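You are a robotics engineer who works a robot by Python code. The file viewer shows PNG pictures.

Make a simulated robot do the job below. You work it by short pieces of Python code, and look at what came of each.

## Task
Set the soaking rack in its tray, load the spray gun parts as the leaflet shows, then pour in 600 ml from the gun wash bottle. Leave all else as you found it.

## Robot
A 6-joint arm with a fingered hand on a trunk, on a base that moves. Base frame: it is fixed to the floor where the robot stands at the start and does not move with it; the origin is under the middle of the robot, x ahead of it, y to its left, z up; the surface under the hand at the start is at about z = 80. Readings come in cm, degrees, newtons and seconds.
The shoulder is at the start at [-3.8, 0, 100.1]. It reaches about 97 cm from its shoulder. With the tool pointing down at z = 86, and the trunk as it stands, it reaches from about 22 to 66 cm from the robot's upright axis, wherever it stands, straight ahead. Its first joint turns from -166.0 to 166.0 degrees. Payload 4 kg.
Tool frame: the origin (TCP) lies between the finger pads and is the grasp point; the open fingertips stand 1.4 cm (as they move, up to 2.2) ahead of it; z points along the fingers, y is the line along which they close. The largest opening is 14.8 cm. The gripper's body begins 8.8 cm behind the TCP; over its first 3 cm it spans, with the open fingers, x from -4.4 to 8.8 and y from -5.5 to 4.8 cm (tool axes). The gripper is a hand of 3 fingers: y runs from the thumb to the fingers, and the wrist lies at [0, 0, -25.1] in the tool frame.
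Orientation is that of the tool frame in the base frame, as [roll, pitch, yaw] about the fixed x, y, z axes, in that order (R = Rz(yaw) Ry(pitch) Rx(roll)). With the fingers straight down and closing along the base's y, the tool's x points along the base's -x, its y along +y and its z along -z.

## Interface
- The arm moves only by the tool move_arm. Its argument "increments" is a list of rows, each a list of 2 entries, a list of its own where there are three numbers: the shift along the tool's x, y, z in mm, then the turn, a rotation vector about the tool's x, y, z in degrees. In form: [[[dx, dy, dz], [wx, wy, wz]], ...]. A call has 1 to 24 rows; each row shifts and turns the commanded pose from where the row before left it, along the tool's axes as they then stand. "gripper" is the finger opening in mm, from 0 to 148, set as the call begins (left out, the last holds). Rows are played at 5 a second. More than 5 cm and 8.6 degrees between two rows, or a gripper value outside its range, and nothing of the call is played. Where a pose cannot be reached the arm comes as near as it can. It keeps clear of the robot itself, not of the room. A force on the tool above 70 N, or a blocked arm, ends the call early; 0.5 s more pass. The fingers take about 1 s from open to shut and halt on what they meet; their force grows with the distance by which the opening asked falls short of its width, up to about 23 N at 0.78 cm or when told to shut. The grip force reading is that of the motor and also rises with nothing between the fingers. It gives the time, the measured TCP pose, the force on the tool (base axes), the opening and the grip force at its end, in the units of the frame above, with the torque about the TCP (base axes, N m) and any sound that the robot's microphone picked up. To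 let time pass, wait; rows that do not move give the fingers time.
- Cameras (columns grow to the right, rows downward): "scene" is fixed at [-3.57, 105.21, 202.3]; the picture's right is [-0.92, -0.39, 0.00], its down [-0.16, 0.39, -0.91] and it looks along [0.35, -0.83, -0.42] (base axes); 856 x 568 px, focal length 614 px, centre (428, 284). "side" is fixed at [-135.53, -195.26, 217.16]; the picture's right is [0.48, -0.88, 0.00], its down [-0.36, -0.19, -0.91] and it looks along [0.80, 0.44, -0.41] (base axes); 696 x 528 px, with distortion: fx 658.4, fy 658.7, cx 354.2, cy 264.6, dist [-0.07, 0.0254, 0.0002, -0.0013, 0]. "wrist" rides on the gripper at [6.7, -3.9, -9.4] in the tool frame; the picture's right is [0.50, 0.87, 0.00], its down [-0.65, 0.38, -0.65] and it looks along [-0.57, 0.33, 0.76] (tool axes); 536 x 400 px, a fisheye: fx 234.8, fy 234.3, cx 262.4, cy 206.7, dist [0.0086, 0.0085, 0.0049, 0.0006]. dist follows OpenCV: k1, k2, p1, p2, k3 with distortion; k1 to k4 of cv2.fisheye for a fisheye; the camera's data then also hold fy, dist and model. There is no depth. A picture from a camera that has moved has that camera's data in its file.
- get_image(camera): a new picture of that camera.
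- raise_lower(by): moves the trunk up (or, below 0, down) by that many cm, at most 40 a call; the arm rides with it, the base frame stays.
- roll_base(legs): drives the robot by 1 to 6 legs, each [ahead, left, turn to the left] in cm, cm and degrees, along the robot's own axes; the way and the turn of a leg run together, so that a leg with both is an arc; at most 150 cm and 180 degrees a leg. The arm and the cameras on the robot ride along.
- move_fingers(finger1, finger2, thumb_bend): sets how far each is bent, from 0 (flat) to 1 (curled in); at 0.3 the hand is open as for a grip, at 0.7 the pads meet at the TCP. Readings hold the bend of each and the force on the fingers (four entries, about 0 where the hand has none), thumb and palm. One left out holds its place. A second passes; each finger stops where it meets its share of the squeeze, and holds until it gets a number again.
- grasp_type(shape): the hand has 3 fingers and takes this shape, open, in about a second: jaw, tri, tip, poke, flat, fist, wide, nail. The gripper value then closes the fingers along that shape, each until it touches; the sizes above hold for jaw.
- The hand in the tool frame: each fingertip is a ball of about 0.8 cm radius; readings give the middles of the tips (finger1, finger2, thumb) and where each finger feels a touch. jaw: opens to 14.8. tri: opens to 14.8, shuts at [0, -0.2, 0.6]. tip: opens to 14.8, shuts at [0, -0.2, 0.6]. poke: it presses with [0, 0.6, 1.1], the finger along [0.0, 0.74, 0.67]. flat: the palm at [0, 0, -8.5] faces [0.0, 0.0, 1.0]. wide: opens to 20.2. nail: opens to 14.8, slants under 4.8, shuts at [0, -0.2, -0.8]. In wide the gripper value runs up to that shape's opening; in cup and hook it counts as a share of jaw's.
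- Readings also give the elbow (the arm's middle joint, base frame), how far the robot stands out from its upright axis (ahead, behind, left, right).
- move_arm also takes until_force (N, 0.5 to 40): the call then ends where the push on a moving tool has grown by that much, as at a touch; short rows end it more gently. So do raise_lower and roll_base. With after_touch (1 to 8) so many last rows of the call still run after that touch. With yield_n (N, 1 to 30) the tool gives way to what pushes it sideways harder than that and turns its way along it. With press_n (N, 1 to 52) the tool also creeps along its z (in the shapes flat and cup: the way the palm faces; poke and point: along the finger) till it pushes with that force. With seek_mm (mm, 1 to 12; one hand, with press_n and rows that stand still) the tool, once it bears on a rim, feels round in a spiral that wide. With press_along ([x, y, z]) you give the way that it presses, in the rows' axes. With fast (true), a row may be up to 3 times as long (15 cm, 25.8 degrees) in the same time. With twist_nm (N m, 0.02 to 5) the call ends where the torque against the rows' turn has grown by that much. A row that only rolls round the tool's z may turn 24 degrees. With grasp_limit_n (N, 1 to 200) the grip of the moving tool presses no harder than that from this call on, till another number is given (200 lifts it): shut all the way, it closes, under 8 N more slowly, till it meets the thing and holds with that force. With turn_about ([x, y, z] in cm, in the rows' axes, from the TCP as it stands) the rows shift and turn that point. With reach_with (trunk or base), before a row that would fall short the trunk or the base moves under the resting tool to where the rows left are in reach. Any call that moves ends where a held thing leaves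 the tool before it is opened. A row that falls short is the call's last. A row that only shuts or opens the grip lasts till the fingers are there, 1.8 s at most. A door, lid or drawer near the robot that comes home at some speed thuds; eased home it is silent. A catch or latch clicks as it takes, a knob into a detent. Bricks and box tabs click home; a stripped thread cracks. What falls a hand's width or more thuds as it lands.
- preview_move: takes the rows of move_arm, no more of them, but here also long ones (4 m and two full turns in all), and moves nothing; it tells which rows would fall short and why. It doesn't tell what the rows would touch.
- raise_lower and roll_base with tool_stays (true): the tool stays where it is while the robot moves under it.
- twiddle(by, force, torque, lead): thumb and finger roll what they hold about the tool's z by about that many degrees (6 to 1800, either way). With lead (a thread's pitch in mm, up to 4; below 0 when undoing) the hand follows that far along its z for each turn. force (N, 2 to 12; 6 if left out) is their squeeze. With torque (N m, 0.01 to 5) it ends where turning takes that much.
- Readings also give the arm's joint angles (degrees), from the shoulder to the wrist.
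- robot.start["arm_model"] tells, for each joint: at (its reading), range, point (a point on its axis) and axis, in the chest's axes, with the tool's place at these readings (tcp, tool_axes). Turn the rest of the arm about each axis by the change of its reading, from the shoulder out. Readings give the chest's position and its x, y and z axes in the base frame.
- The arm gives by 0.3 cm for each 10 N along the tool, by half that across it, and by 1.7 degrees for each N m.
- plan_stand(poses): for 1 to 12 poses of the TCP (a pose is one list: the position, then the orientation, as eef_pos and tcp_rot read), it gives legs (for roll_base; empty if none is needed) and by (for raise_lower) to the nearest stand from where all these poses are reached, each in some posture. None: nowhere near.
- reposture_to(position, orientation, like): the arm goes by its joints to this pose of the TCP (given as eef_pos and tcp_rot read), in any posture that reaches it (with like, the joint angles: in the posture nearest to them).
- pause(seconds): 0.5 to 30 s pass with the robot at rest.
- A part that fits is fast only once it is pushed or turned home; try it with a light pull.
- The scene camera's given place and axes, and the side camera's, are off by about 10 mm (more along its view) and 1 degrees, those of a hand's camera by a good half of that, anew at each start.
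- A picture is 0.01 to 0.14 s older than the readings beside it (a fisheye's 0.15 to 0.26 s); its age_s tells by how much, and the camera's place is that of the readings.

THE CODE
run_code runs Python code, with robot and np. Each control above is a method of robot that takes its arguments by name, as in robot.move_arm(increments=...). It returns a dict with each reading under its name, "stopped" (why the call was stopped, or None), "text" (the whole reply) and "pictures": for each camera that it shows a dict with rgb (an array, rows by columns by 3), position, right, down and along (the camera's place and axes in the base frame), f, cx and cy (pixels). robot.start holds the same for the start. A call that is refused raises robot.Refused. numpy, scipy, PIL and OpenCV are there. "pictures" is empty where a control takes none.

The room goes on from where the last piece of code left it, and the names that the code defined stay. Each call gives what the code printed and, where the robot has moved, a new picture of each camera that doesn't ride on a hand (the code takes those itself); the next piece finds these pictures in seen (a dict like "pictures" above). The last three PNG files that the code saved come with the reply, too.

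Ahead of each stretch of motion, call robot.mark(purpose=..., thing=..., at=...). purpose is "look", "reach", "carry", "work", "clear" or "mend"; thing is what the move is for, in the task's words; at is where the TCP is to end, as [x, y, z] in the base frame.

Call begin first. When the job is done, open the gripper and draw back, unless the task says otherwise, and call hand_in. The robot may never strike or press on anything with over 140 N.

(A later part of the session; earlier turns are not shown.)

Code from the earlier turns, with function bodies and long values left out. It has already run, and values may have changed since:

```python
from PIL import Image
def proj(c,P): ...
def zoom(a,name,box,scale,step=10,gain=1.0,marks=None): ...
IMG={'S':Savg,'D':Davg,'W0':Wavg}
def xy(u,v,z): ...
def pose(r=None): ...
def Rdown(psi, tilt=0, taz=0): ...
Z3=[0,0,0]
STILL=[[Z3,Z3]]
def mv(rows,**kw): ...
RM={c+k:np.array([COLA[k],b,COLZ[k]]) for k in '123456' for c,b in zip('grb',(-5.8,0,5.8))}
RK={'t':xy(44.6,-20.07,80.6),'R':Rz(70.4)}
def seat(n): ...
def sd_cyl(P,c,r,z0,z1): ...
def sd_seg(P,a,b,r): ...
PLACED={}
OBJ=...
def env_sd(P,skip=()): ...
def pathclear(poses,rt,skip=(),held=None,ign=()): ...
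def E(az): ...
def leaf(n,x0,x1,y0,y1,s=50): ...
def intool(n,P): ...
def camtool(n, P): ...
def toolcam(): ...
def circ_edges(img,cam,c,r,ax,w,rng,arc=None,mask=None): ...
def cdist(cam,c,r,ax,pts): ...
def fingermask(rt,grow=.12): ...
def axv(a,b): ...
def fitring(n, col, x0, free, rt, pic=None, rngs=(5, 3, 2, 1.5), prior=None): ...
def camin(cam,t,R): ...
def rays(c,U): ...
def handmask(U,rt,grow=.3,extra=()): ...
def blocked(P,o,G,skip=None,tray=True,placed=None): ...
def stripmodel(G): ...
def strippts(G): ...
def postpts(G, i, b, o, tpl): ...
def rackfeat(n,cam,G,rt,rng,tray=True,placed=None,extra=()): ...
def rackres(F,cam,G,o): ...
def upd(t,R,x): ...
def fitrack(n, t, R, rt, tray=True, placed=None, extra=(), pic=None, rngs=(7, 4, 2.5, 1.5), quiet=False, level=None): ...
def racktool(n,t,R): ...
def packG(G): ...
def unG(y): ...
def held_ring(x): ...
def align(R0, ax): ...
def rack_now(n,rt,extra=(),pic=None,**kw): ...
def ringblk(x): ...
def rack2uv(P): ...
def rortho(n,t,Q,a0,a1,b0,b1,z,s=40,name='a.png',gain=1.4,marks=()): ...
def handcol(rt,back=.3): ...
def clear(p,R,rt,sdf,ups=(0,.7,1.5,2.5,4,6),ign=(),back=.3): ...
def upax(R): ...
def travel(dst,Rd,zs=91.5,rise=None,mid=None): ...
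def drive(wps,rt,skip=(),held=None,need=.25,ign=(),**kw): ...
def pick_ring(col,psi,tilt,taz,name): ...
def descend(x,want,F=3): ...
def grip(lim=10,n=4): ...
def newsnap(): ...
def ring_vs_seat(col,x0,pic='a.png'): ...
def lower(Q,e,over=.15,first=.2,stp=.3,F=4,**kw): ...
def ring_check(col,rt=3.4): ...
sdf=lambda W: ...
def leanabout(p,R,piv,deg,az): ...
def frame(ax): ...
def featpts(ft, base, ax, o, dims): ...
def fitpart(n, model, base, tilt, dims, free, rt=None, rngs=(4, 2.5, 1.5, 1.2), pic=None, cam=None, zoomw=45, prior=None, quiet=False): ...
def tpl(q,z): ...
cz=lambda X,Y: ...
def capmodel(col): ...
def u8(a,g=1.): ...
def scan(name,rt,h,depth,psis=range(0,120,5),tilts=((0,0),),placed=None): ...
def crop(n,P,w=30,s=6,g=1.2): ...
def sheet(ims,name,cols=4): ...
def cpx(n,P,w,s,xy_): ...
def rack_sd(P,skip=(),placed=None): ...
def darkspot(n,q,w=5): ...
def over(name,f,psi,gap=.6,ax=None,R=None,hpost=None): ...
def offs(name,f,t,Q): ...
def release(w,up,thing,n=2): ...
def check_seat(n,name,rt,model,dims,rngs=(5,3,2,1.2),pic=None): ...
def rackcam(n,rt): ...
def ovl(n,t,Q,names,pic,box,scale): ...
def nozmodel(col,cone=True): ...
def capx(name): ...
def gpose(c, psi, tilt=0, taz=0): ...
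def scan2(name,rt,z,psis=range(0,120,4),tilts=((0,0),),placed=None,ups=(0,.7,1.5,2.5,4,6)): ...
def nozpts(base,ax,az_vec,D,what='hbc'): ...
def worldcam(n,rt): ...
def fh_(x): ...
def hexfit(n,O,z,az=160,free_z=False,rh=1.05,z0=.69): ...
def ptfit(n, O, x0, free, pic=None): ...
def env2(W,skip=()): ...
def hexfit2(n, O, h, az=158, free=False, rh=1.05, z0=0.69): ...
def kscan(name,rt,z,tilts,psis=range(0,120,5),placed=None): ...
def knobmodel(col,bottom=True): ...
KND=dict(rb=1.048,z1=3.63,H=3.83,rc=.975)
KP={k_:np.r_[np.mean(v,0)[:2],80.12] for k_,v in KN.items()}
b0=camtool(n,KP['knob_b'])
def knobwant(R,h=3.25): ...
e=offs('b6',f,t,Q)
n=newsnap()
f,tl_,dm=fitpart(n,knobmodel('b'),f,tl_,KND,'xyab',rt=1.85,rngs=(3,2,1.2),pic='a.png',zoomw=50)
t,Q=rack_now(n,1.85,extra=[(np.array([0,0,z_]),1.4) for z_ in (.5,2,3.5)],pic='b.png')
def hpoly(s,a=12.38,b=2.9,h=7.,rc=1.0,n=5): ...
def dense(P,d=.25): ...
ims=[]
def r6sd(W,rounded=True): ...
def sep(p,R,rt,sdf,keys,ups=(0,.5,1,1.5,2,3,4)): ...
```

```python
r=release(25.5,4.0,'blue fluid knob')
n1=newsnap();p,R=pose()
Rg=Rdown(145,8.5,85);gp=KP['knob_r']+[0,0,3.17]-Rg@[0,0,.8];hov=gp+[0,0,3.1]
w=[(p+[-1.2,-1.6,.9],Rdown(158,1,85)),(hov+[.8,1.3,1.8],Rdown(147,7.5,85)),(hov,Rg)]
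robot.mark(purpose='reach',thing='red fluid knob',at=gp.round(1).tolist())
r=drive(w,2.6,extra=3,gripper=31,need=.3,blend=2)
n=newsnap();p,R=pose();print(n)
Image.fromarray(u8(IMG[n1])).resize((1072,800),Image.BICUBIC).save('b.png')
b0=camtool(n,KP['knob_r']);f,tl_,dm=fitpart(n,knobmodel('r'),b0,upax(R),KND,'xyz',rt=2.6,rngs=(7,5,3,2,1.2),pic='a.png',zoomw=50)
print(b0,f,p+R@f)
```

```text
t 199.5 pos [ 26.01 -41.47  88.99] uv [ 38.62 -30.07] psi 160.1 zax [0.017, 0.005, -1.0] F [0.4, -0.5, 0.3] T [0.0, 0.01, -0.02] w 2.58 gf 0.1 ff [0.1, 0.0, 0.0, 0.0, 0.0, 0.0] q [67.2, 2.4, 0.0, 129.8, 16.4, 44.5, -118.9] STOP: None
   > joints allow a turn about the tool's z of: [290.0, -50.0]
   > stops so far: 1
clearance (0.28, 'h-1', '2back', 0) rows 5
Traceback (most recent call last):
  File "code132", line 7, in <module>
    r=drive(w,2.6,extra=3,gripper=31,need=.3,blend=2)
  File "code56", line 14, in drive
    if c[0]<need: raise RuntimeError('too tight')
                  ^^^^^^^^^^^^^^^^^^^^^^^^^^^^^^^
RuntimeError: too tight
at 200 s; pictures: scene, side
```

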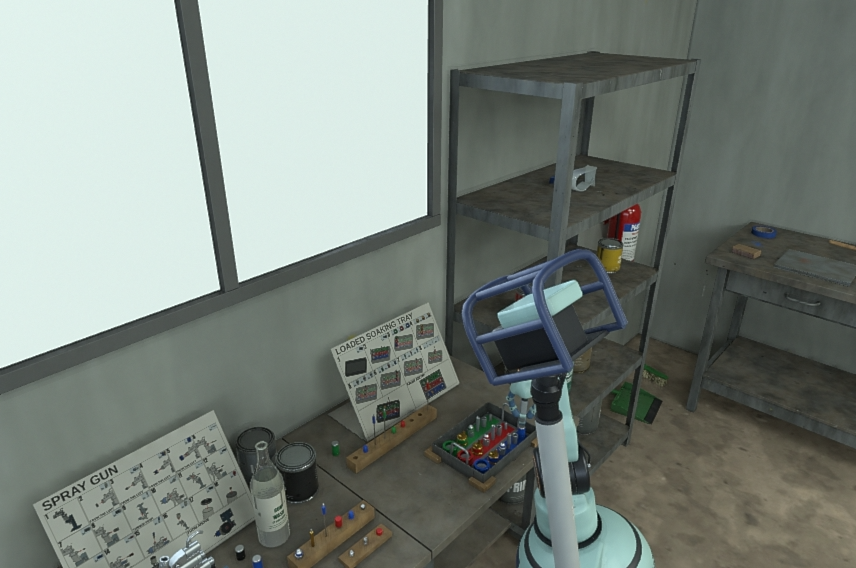

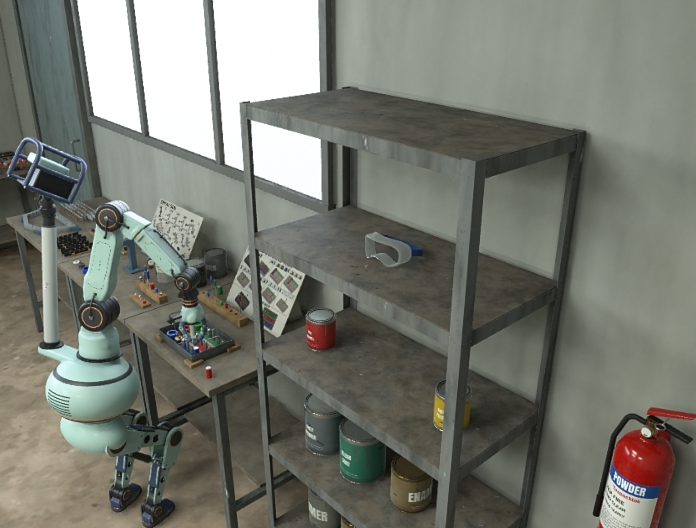

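```python
w=[(p+[-2.0,-.6,1.3],Rdown(158,1,85)),(hov+[.5,1.5,1.9],Rdown(147,7.5,85)),(hov,Rg)]
r=drive(w,2.6,extra=3,gripper=31,need=.5,blend=2)
n=newsnap();p,R=pose();print(n)
Image.fromarray(u8(IMG[n1])).resize((1072,800),Image.BICUBIC).save('b.png')
b0=camtool(n,KP['knob_r']);f,tl_,dm=fitpart(n,knobmodel('r'),b0,upax(R),KND,'xyz',rt=2.6,rngs=(7,5,3,2,1.2),pic='a.png',zoomw=50)
print(b0,f,p+R@f)
```

```text
clearance (0.98, 'h-1', '2back', 0) rows 5
t 201.3 pos [ 19.11 -53.61  86.96] uv [ 36.29 -43.84] psi 145.3 zax [-0.014, -0.143, -0.99] F [-0.6, -0.4, 0.3] T [0.02, -0.01, -0.01] w 3.11 gf 0.0 ff [0.1, 0.1, 0.0, 0.0, 0.1, 0.0] q [79.5, 14.4, 0.0, 121.0, 15.1, 35.4, -115.6] STOP: None
   > mean force: [-0.06, -0.57, 0.02]
   > joints allow a turn about the tool's z of: [290.0, -50.0]
   > stops so far: 1
W86
W86 {'x': 1.006, 'y': 0.224, 'z': 6.812} n 95 med 0.19 sd [0.03 0.02 0.06]
[1.04 0.23 6.68] [1.01 0.22 6.81] [ 18.79 -53.59  80.08]
at 201 s; pictures: scene, side, b.png, a.png
```

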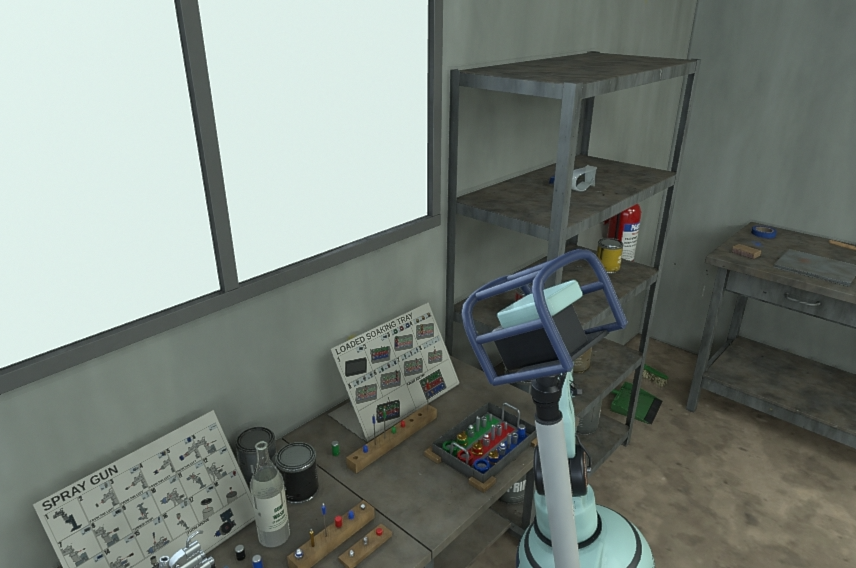

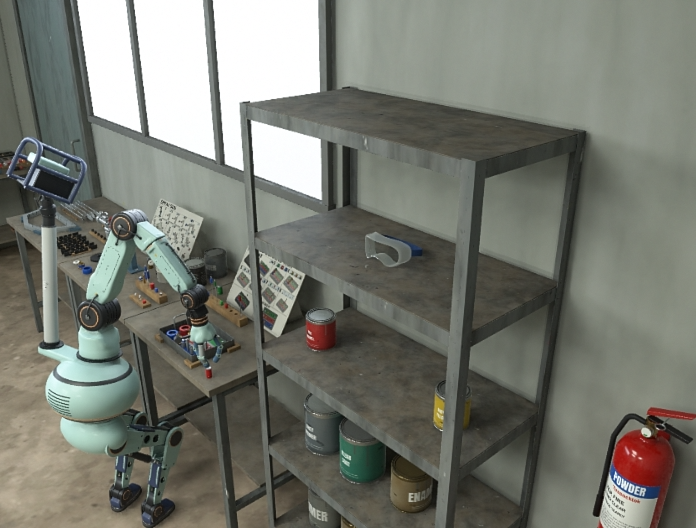

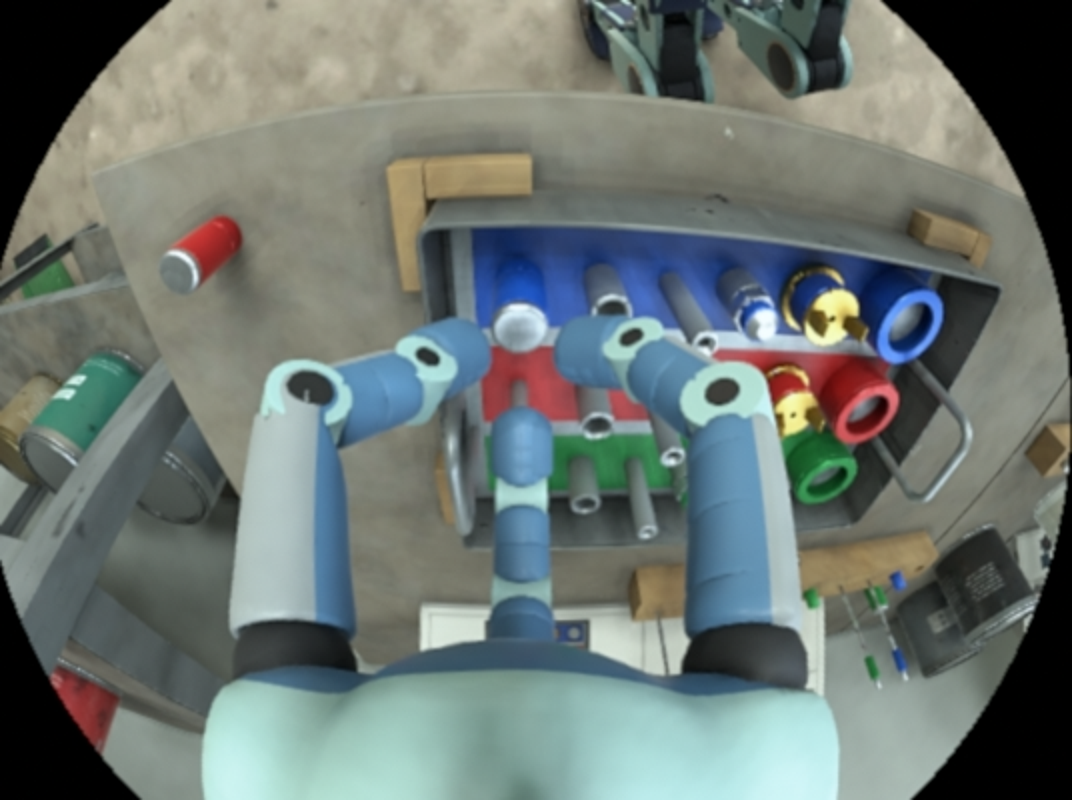

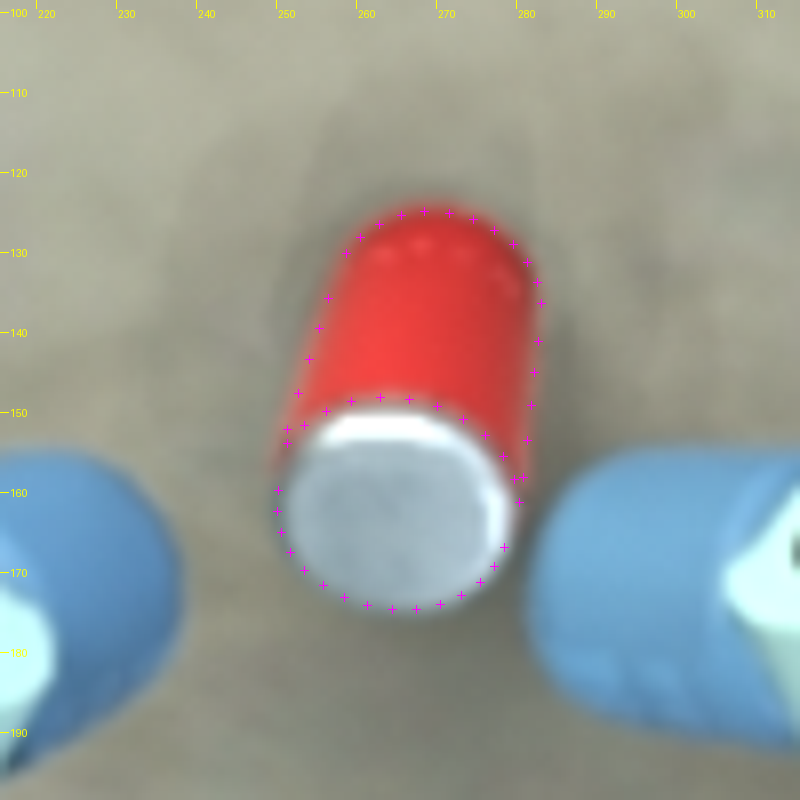

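```python
r=descend(f,knobwant(R,3.13))
r=grip(10)
n=newsnap();p,R=pose()
f,tl_,dm=fitpart(n,knobmodel('r'),knobwant(R,3.13),upax(R),KND,'xyab',rt=1.85,rngs=(6,4,3,2,1.2),pic='a.png',zoomw=50)
print(upax(R),p+R@f)
```

```text
t 203.0 pos [ 18.65 -53.42  84.22] uv [ 35.8  -43.82] psi 145.3 zax [-0.014, -0.143, -0.99] F [-0.2, -0.2, 0.3] T [0.01, 0.02, 0.01] w 3.11 gf 0.1 ff [0.1, 0.1, 0.1, 0.0, 0.1, 0.1] q [79.2, 17.3, 0.0, 123.0, 17.0, 30.7, -117.6] STOP: None
   > joints allow a turn about the tool's z of: [290.0, -50.0]
   > stops so far: 1
t 204.8 pos [ 18.66 -53.44  84.21] uv [ 35.81 -43.84] psi 145.3 zax [-0.014, -0.143, -0.99] F [-0.4, -0.1, -0.8] T [0.0, 0.01, 0.0] w 1.79 gf 10.1 ff [9.0, 8.5, 0.1, 0.0, 8.5, 0.0] q [79.2, 17.3, 0.0, 122.9, 17.0, 30.7, -117.6] STOP: None
   > mean force: [0.02, 0.03, 0.29]
   > touch: [[1.06, 0.6, 0.61], [-0.86, 0.67, 0.54], [0.09, -1.03, 0.46]]
   > joints allow a turn about the tool's z of: [290.0, -50.0]
   > stops so far: 1
[[1.4, 0.85, 0.68], [-1.36, 0.78, 0.51], [-0.01, -1.52, 0.54]]
W87 {'x': 0.209, 'y': 0.136, 'a': -3.567, 'b': -1.803} n 47 med 0.11 sd [0.01 0.02 0.38 0.43]
[-7.12 -4.2 ] [ 18.64 -53.75  80.32]
at 205 s; pictures: scene, side, a.png
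```

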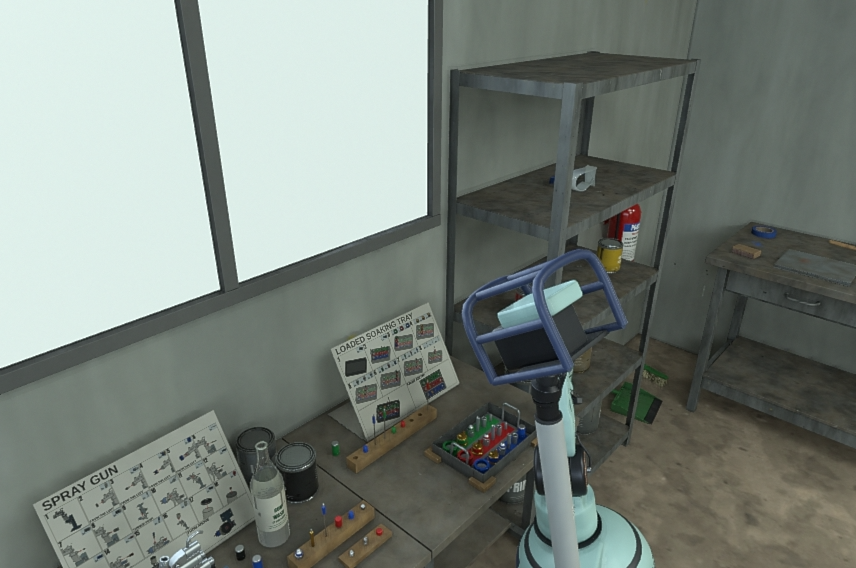

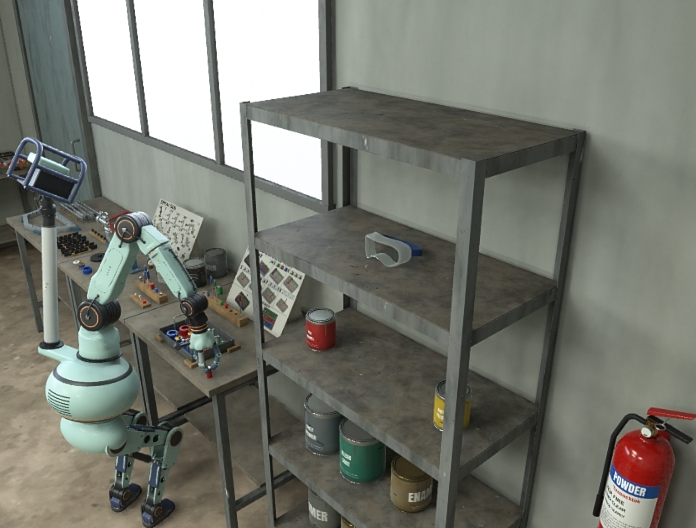

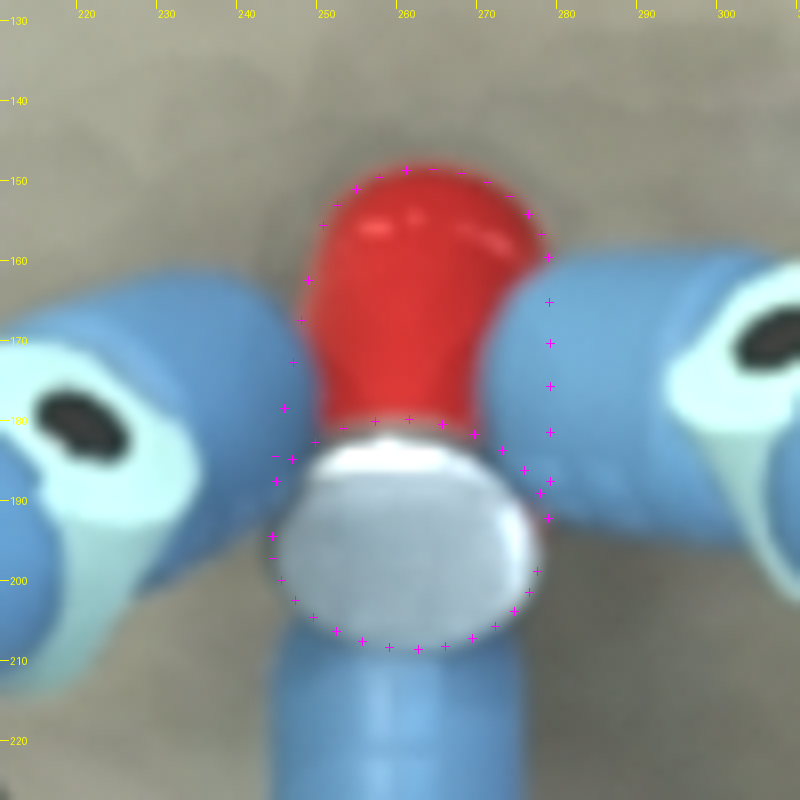

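```python
fh=f.copy();del OBJ['knob_r']
Rd=Rdown(130,9.7,70.2);dst,Rd=over('r6',fh,130,gap=.55,R=Rd);p,R=pose()
print('knob tilt at the pin',np.degrees(RK['R'].T@Rd@axv(*tl_))[:2],sep(dst-[0,0,1.45],Rd,2.05,r6sd,('h-1','r5')))
HK=[((fh+axv(*tl_)*h_).tolist(),1.1) for h_ in (.9,2.)]+[((fh+o_+[0,0,-.3]).tolist(),.4) for o_ in ([.7,0,0],[-.7,0,0],[0,.7,0],[0,-.7,0])]
robot.mark(purpose='carry',thing='red fluid knob',at=(dst-[0,0,1.45]).round(1).tolist())
w=[(p+[0,0,2.5],R),(xy(38.5,-39,93.0),Rdown(141,8.7,81)),(dst*[1,1,0]+[0,0,93.2],Rd),(dst,Rd)]
r=drive(w,1.8,skip=('r6',),held=HK,extra=3,blend=1.8,ign=('table',),need=.2)
n=newsnap();p,R=pose()
f,tl_,dm=fitpart(n,knobmodel('r'),fh,tl_,KND,'xyab',rt=1.85,rngs=(4,3,2,1.2),pic='a.png',zoomw=50)
t,Q=rack_now(n,1.85,extra=[(np.array([0,0,z_]),1.4) for z_ in (.5,2,3.5)],pic='b.png')
print(offs('r6',f,t,Q),np.degrees(Q.T@axv(*tl_))[:2])
```

```text
knob tilt at the pin [ 5.7  -0.21] [(0.11, '21'), (0.13, '1back')]
clearance (0.34, 'h-1', '2back', 7) rows 8
t 207.0 pos [ 31.7  -43.11  87.43] uv [ 44.53 -29.67] psi 130.4 zax [-0.056, -0.157, -0.986] F [0.9, -0.1, -0.8] T [0.0, -0.01, 0.02] w 1.85 gf 10.1 ff [9.7, 8.0, 0.0, 0.1, 7.8, 0.0] q [54.0, 5.1, 0.0, 127.4, 1.9, 35.5, -64.7] STOP: None
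   > mean force: [-0.17, -0.02, -0.35]
   > touch: [[1.06, 0.5, 0.62], [-0.87, 0.69, 0.53], [0.18, -1.04, 0.49]]
   > joints allow a turn about the tool's z of: [230.0, -100.0]
   > stops so far: 1
W88 {'x': 0.179, 'y': 0.134, 'a': -3.36, 'b': -1.823} n 37 med 0.1 sd [0.02 0.02 0.33 0.33]
W88 rack fit: n 267 posts 87 med 0.1 sd [0.01 0.01 0.03 0.14 0.18 0.08]
rack at [ 34.91 -34.17  80.91] [ 44.49 -20.17] yaw 70.31 slope a -0.02 b 0.13
[ 0.03 -0.01  2.63] [5.73 0.03]
at 207 s; pictures: scene, side, a.png, b.png
```

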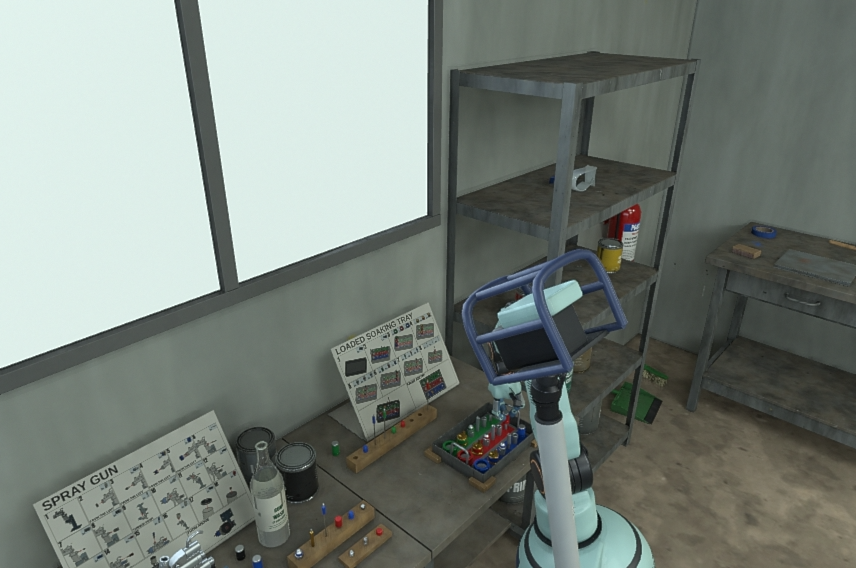

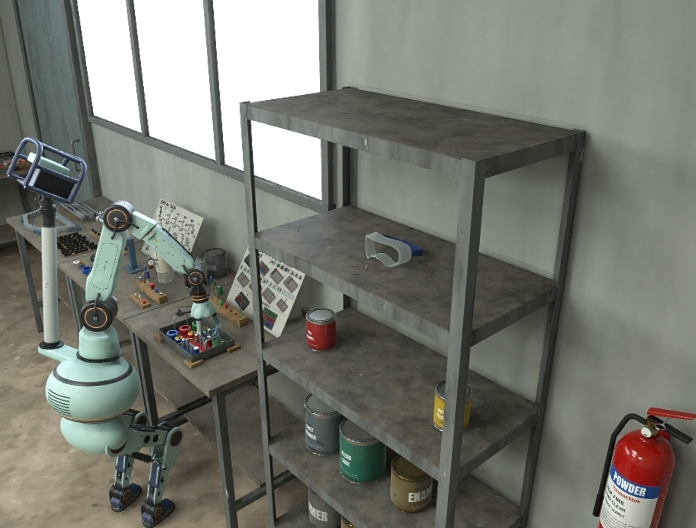

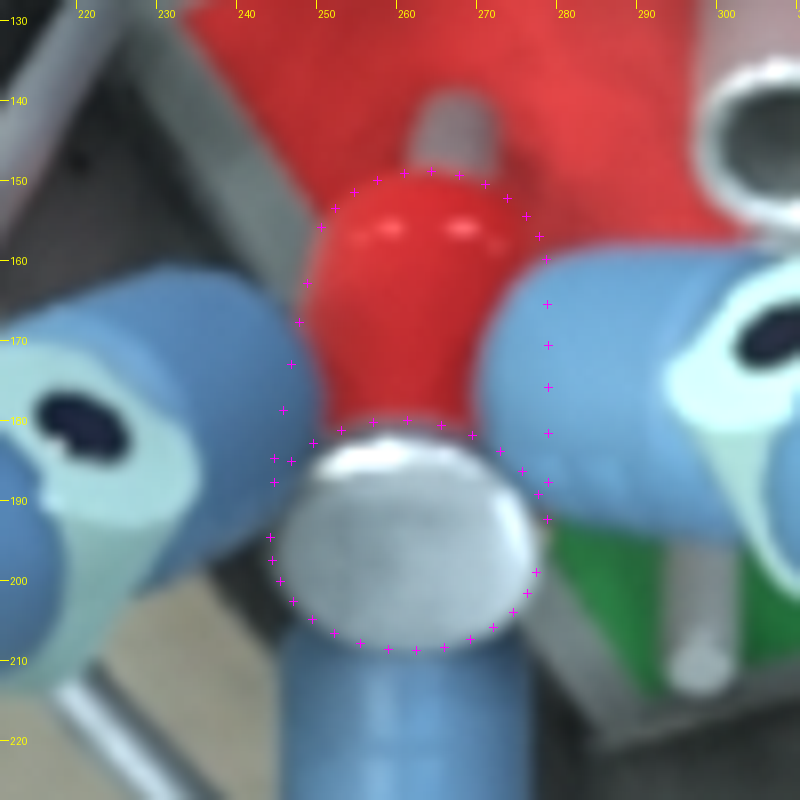

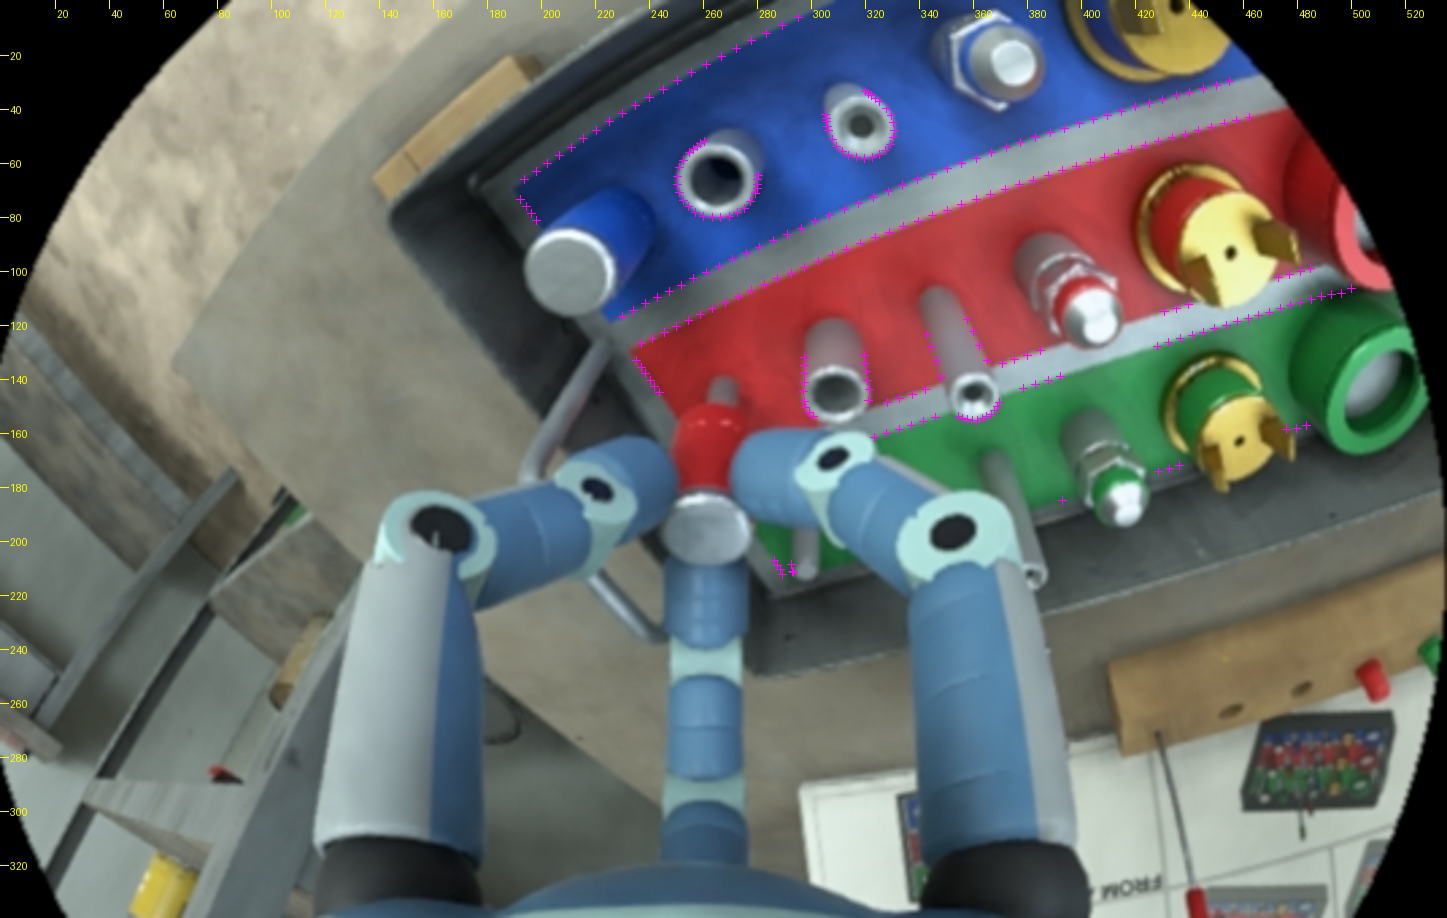

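```python
r=lower(Q,np.array([.06,-.01,1.32]),over=0,first=.15,stp=.3,F=3)
n=newsnap();p,R=pose()
f,tl_,dm=fitpart(n,knobmodel('r'),f,tl_,KND,'xyab',rt=1.85,rngs=(3,2,1.2),pic='a.png',zoomw=50)
t,Q=rack_now(n,1.85,extra=[(np.array([0,0,z_]),1.4) for z_ in (.5,2,3.5)])
print(offs('r6',f,t,Q),np.degrees(Q.T@axv(*tl_))[:2])
```

```text
t 208.7 pos [ 31.65 -43.18  86.  ] uv [ 44.51 -29.75] psi 130.3 zax [-0.057, -0.156, -0.986] F [-0.3, -0.3, -0.5] T [-0.03, 0.0, 0.03] w 1.85 gf 10.0 ff [9.6, 8.1, 0.0, 0.0, 7.9, 0.1] q [53.7, 6.7, 0.0, 128.3, 1.9, 33.1, -64.5] STOP: None
   > touch: [[1.02, 0.48, 0.64], [-1.0, 0.71, 0.47], [0.07, -0.99, 0.5]]
   > joints allow a turn about the tool's z of: [230.0, -110.0]
   > stops so far: 1
went down 1.43 of 1.32
W89 {'x': 0.108, 'y': 0.118, 'a': -2.404, 'b': -1.503} n 39 med 0.18 sd [0.02 0.02 0.41 0.39]
W89 rack fit: n 259 posts 88 med 0.1 sd [0.01 0.01 0.03 0.13 0.15 0.07]
rack at [ 34.9  -34.21  80.77] [ 44.5  -20.22] yaw 70.18 slope a -0.10 b 0.15
[-0.08 -0.03  1.34] [6.64 0.25]
at 209 s; pictures: scene, side, a.png
```

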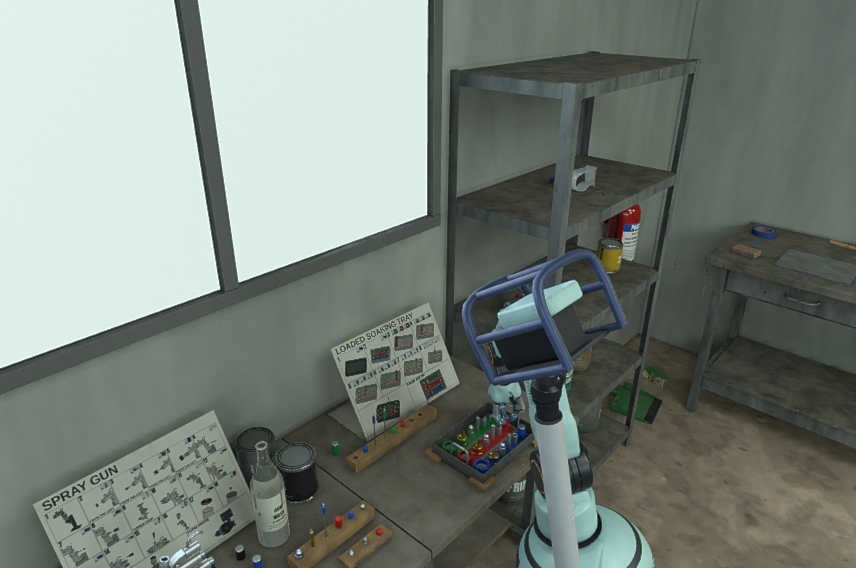

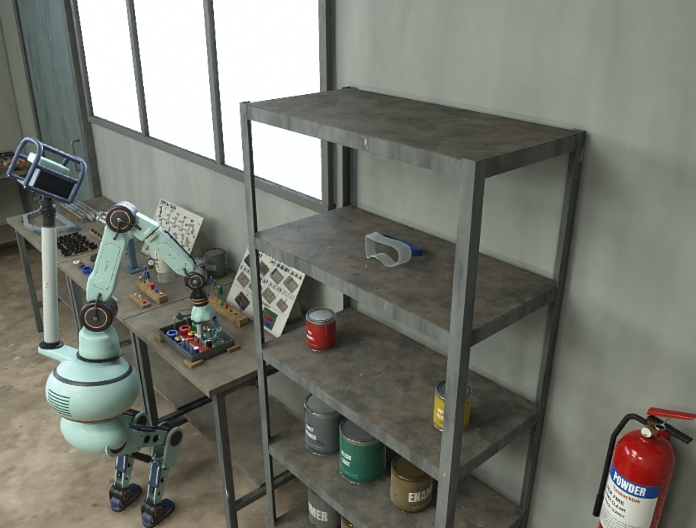

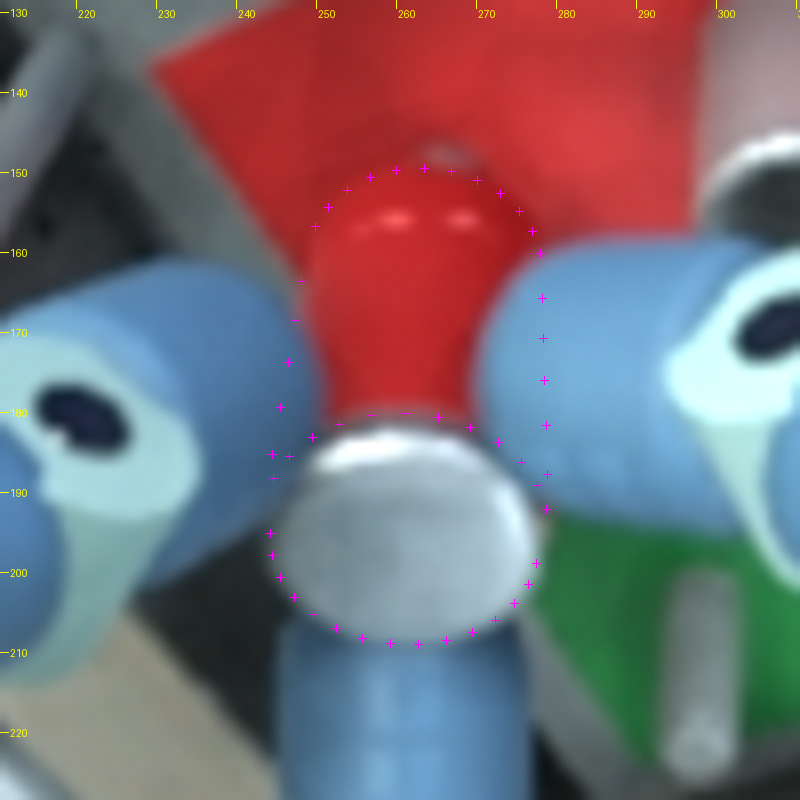

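```python
robot.mark(purpose='clear',thing='red fluid knob',at=(p+[0,0,5]).round(1).tolist())
r=mv(STILL*3,gripper=26)
n=newsnap();p,R=pose()
t,Q=rack_now(n,2.35,extra=[(np.array([0,0,z_]),1.4) for z_ in (2,3.5,5)])
s=t+Q@(RM['r6']*[1,1,0]);u=Q[:,2]
f,tl_,dm=fitpart(n,knobmodel('r'),s,np.degrees(np.arctan(u[:2]/-u[2])),KND,'xyz',rt=2.35,rngs=(5,3,2,1.2),pic='a.png',zoomw=50)
print(offs('r6',f,t,Q))
```

```text
t 210.1 pos [ 31.67 -43.19  86.01] uv [ 44.53 -29.75] psi 130.3 zax [-0.057, -0.156, -0.986] F [0.1, 0.8, -0.1] T [0.02, -0.01, -0.01] w 2.52 gf 0.1 ff [0.0, 0.2, 0.1, 0.1, 0.1, 0.1] q [53.7, 6.7, 0.0, 128.2, 1.9, 33.1, -64.5] STOP: None
   > mean force: [-0.15, -0.23, -0.06]
   > joints allow a turn about the tool's z of: [230.0, -110.0]
   > stops so far: 1
W90 rack fit: n 264 posts 88 med 0.1 sd [0.01 0.01 0.03 0.12 0.13 0.07]
rack at [ 34.95 -34.27  80.83] [ 44.56 -20.25] yaw 70.16 slope a -0.07 b 0.17
W90 {'x': 0.322, 'y': 0.129, 'z': 4.951} n 61 med 0.2 sd [0.04 0.02 0.07]
[-0.03  0.11  0.23]
at 210 s; pictures: scene, side, a.png
```

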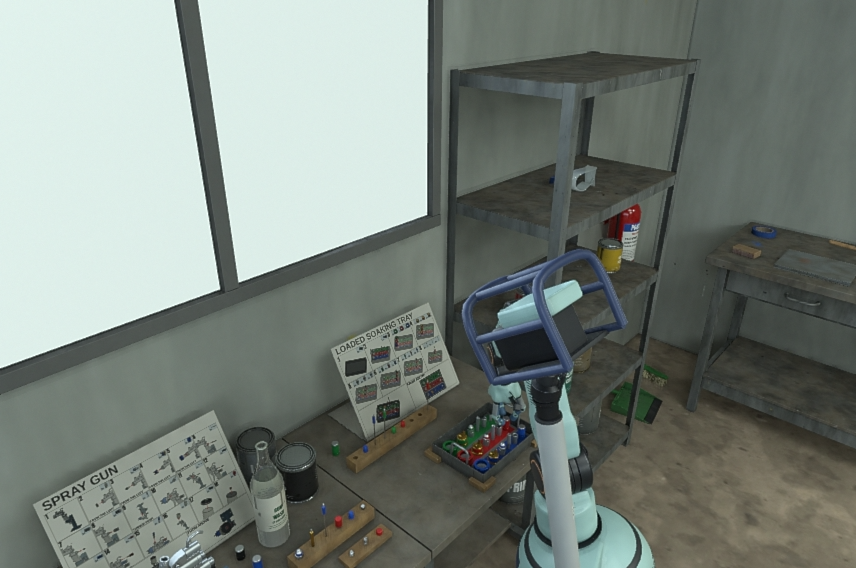

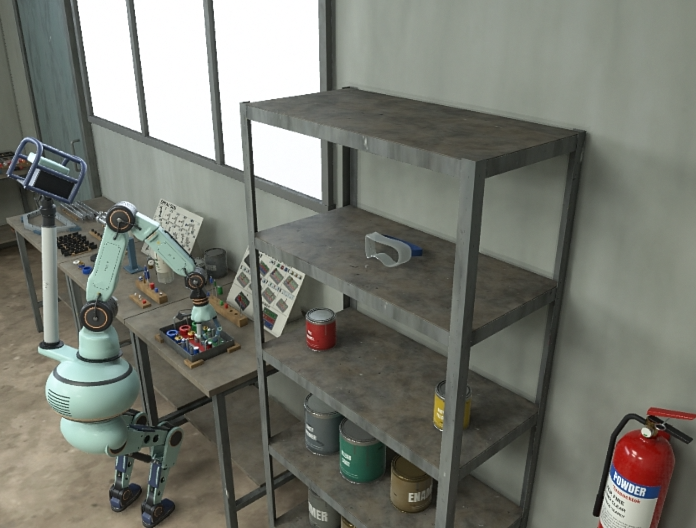

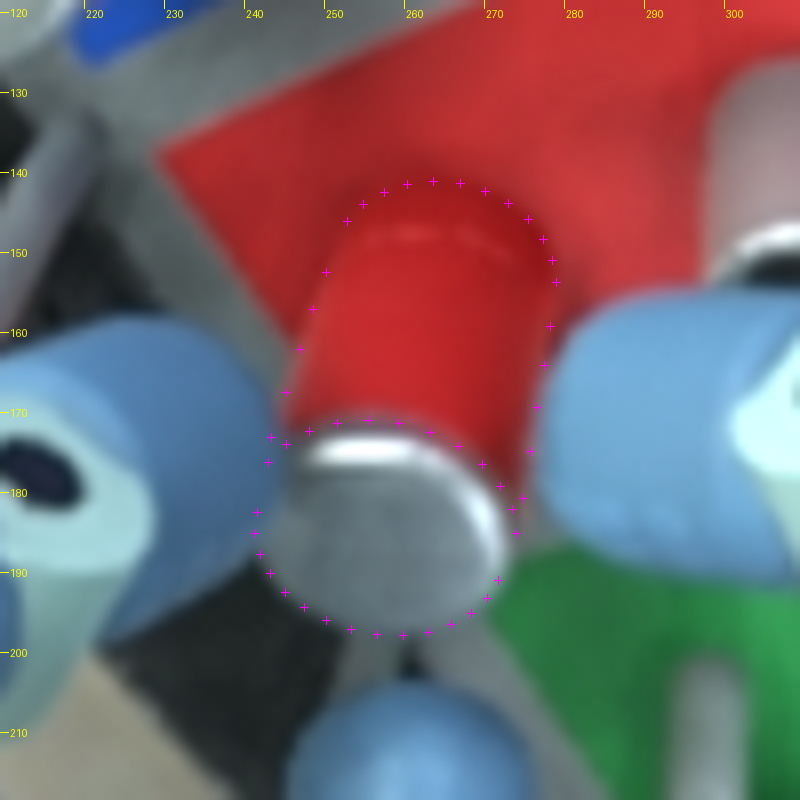

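```python
PLACED['r6']=(1.05,3.95)
Rg=Rdown(112);gp=KP['knob_g']+[0,0,4.0];hov=gp+[0,0,3.1];p,R=pose()
w=[(p+.5*E(70)+[0,0,3.0],R),(p+4*E(55)+[0,0,5.2],Rdown(129,8,70)),(xy(56.5,4,91.2),Rdown(120,2,70)),(xy(65,13.5,90.2),Rdown(114)),(xy(73.5,12.6,89.2),Rg),(hov,Rg)]
robot.mark(purpose='reach',thing='green fluid knob',at=gp.round(1).tolist())
r=drive(w,2.35,extra=3,need=.05,blend=3.5,skip=('r6',))
n=newsnap();p,R=pose();print(n)
b0=camtool(n,KP['knob_g']);f,tl_,dm=fitpart(n,knobmodel('g'),b0,upax(R),KND,'xyz',rt=2.35,rngs=(7,5,3,2,1.2),pic='a.png',zoomw=50)
print(b0,f,p+R@f)
```

```text
clearance (0.15, 'h-1', '2back', 0) rows 17
t 214.2 pos [ 74.66 -14.1   87.23] uv [74.98 12.29] psi 112.2 zax [-0.002, 0.0, -1.0] F [-0.1, -0.4, 0.9] T [0.03, -0.02, 0.01] w 2.46 gf 0.1 ff [0.0, 0.1, 0.0, 0.0, 0.1, 0.1] q [2.9, 39.1, 0.0, 60.4, 0.6, 69.3, 4.5] STOP: None
   > mean force: [0.18, 0.15, -0.29]
   > joints allow a turn about the tool's z of: [160.0, -170.0]
   > stops so far: 1
W91
W91 {'x': -0.286, 'y': 0.041, 'z': 7.174} n 81 med 0.14 sd [0.04 0.02 0.08]
[-0.24  0.05  7.26] [-0.29  0.04  7.17] [ 74.65 -14.39  80.06]
at 214 s; pictures: scene, side, a.png
```

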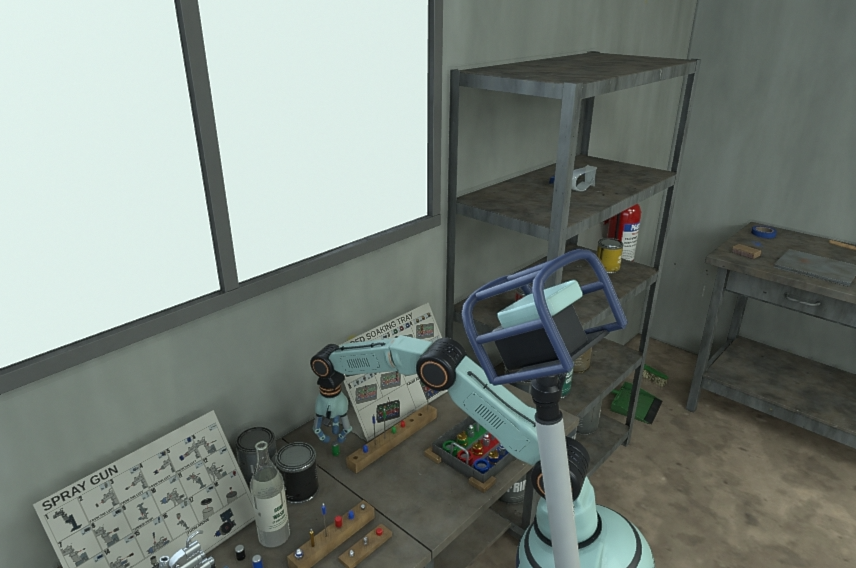

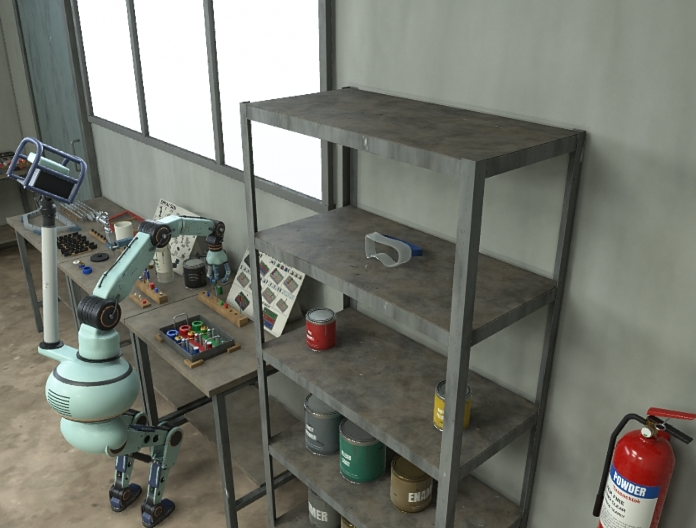

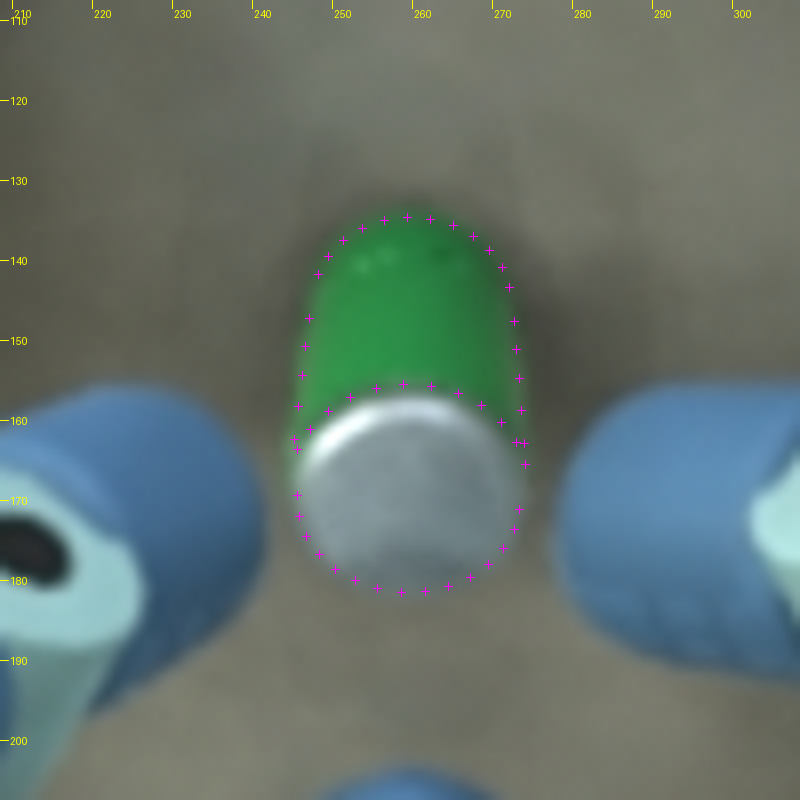

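```python
def descend(x,want,F=3,**kw):
    p,R=pose();d=x[:3]-want;dn=R.T@[0,0,-1.];h=d@dn;lat=d-h*dn
    return mv([[(10*(lat+dn*h*.4)).tolist(),Z3],[(10*dn*h*.38).tolist(),Z3],[(10*dn*h*.22).tolist(),Z3]],until_force=F,**kw)
r=descend(f,knobwant(R,3.22),gripper=31);assert not r['stopped']
r=grip(10)
n=newsnap();p,R=pose()
f,tl_,dm=fitpart(n,knobmodel('g'),knobwant(R,3.22),upax(R),KND,'xyab',rt=1.85,rngs=(6,4,3,2,1.2),pic='c.png',zoomw=50)
assert min(r['finger forces'][0],r['finger forces'][1],r['finger forces'][4])>4 and max(x[2] for x in r['touch'])<.72 and np.abs(tl_).max()<4
fh=f.copy();del OBJ['knob_g']
dst,Rd=over('g6',fh,100,gap=.6,ax=axv(*(tl_*.7)))
robot.mark(purpose='carry',thing='green fluid knob',at=(dst-[0,0,2.9]).round(1).tolist())
w=[(p+[0,0,2.5],R),(xy(72.5,13,90.3),R),(xy(63,13.5,90.6),Rdown(110)),(xy(55.5,2,91.3),Rdown(106)),(xy(51,-28.3,91.3),Rd),(dst,Rd)]
r=drive(w,1.85,skip=('g6',),held=HK,extra=3,blend=3.5,ign=('table',),need=.25)
n=newsnap();p,R=pose()
f,tl_,dm=fitpart(n,knobmodel('g'),fh,tl_,KND,'xyab',rt=1.85,rngs=(3,2,1.2),pic='a.png',zoomw=50)
t,Q=rack_now(n,1.85,extra=[(np.array([0,0,z_]),1.4) for z_ in (.5,2,3.5)],pic='b.png')
print(offs('g6',f,t,Q),np.degrees(Q.T@axv(*tl_))[:2])
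```

```text
t 215.9 pos [ 74.4  -14.52  83.94] uv [74.88 11.8 ] psi 112.2 zax [-0.002, 0.0, -1.0] F [-0.3, -0.6, -0.9] T [0.01, 0.0, -0.01] w 2.87 gf 0.1 ff [0.1, 0.1, 0.1, 0.1, 0.0, 0.0] q [3.2, 40.9, 0.0, 62.5, 0.7, 65.4, 4.1] STOP: None
   > joints allow a turn about the tool's z of: [160.0, -170.0]
   > stops so far: 1
t 217.5 pos [ 74.42 -14.53  83.95] uv [74.9 11.8] psi 112.2 zax [-0.0, 0.0, -1.0] F [-0.3, 0.4, 0.0] T [-0.02, 0.03, -0.02] w 1.57 gf 10.3 ff [8.8, 10.0, 0.0, 0.1, 9.0, 0.1] q [3.2, 40.9, 0.0, 62.5, 0.7, 65.4, 4.1] STOP: None
   > mean force: [-0.41, 0.01, 0.16]
   > touch: [[0.73, 0.55, 0.57], [-0.94, 0.64, 0.6], [-0.12, -0.86, 0.54]]
   > joints allow a turn about the tool's z of: [160.0, -170.0]
   > stops so far: 1
[[1.4, 0.69, 0.5], [-1.41, 0.82, 0.69], [-0.03, -1.47, 0.59]]
W92 {'x': -0.0, 'y': 0.0, 'a': -0.0, 'b': -0.0} n 37 med 0.8 sd [0.09 0.12 8.49 6.02]
clearance (1.2, 'h-1', 't0', 16) rows 17
t 221.6 pos [ 37.12 -45.07  87.77] uv [ 50.3  -29.66] psi 100.0 zax [0.002, 0.001, -1.0] F [0.0, 0.0, -0.7] T [-0.02, 0.02, -0.01] w 1.59 gf 10.2 ff [8.5, 11.0, 0.1, 0.0, 8.3, 0.0] q [54.7, 13.2, 0.0, 113.7, 12.8, 47.2, -42.9] STOP: None
   > mean force: [-0.06, -0.04, -0.46]
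   > touch: [[0.85, 0.62, 0.57], [-0.93, 0.61, 0.63], [-0.19, -0.88, 0.57]]
   > joints allow a turn about the tool's z of: [210.0, -130.0]
   > stops so far: 1
W93 {'x': -0.0, 'y': 0.0, 'a': -0.0, 'b': 0.0} n 19 med 1.1 sd [1.25 0.38 0.08 0.01]
W93 rack fit: n 269 posts 107 med 0.1 sd [0.01 0.01 0.04 0.15 0.21 0.09]
rack at [ 34.87 -34.13  80.77] [ 44.44 -20.15] yaw 70.40 slope a -0.10 b 0.01
[0.41 0.01 2.97] [-0.2   0.11]
at 222 s; pictures: scene, side, c.png, a.png, b.png
```

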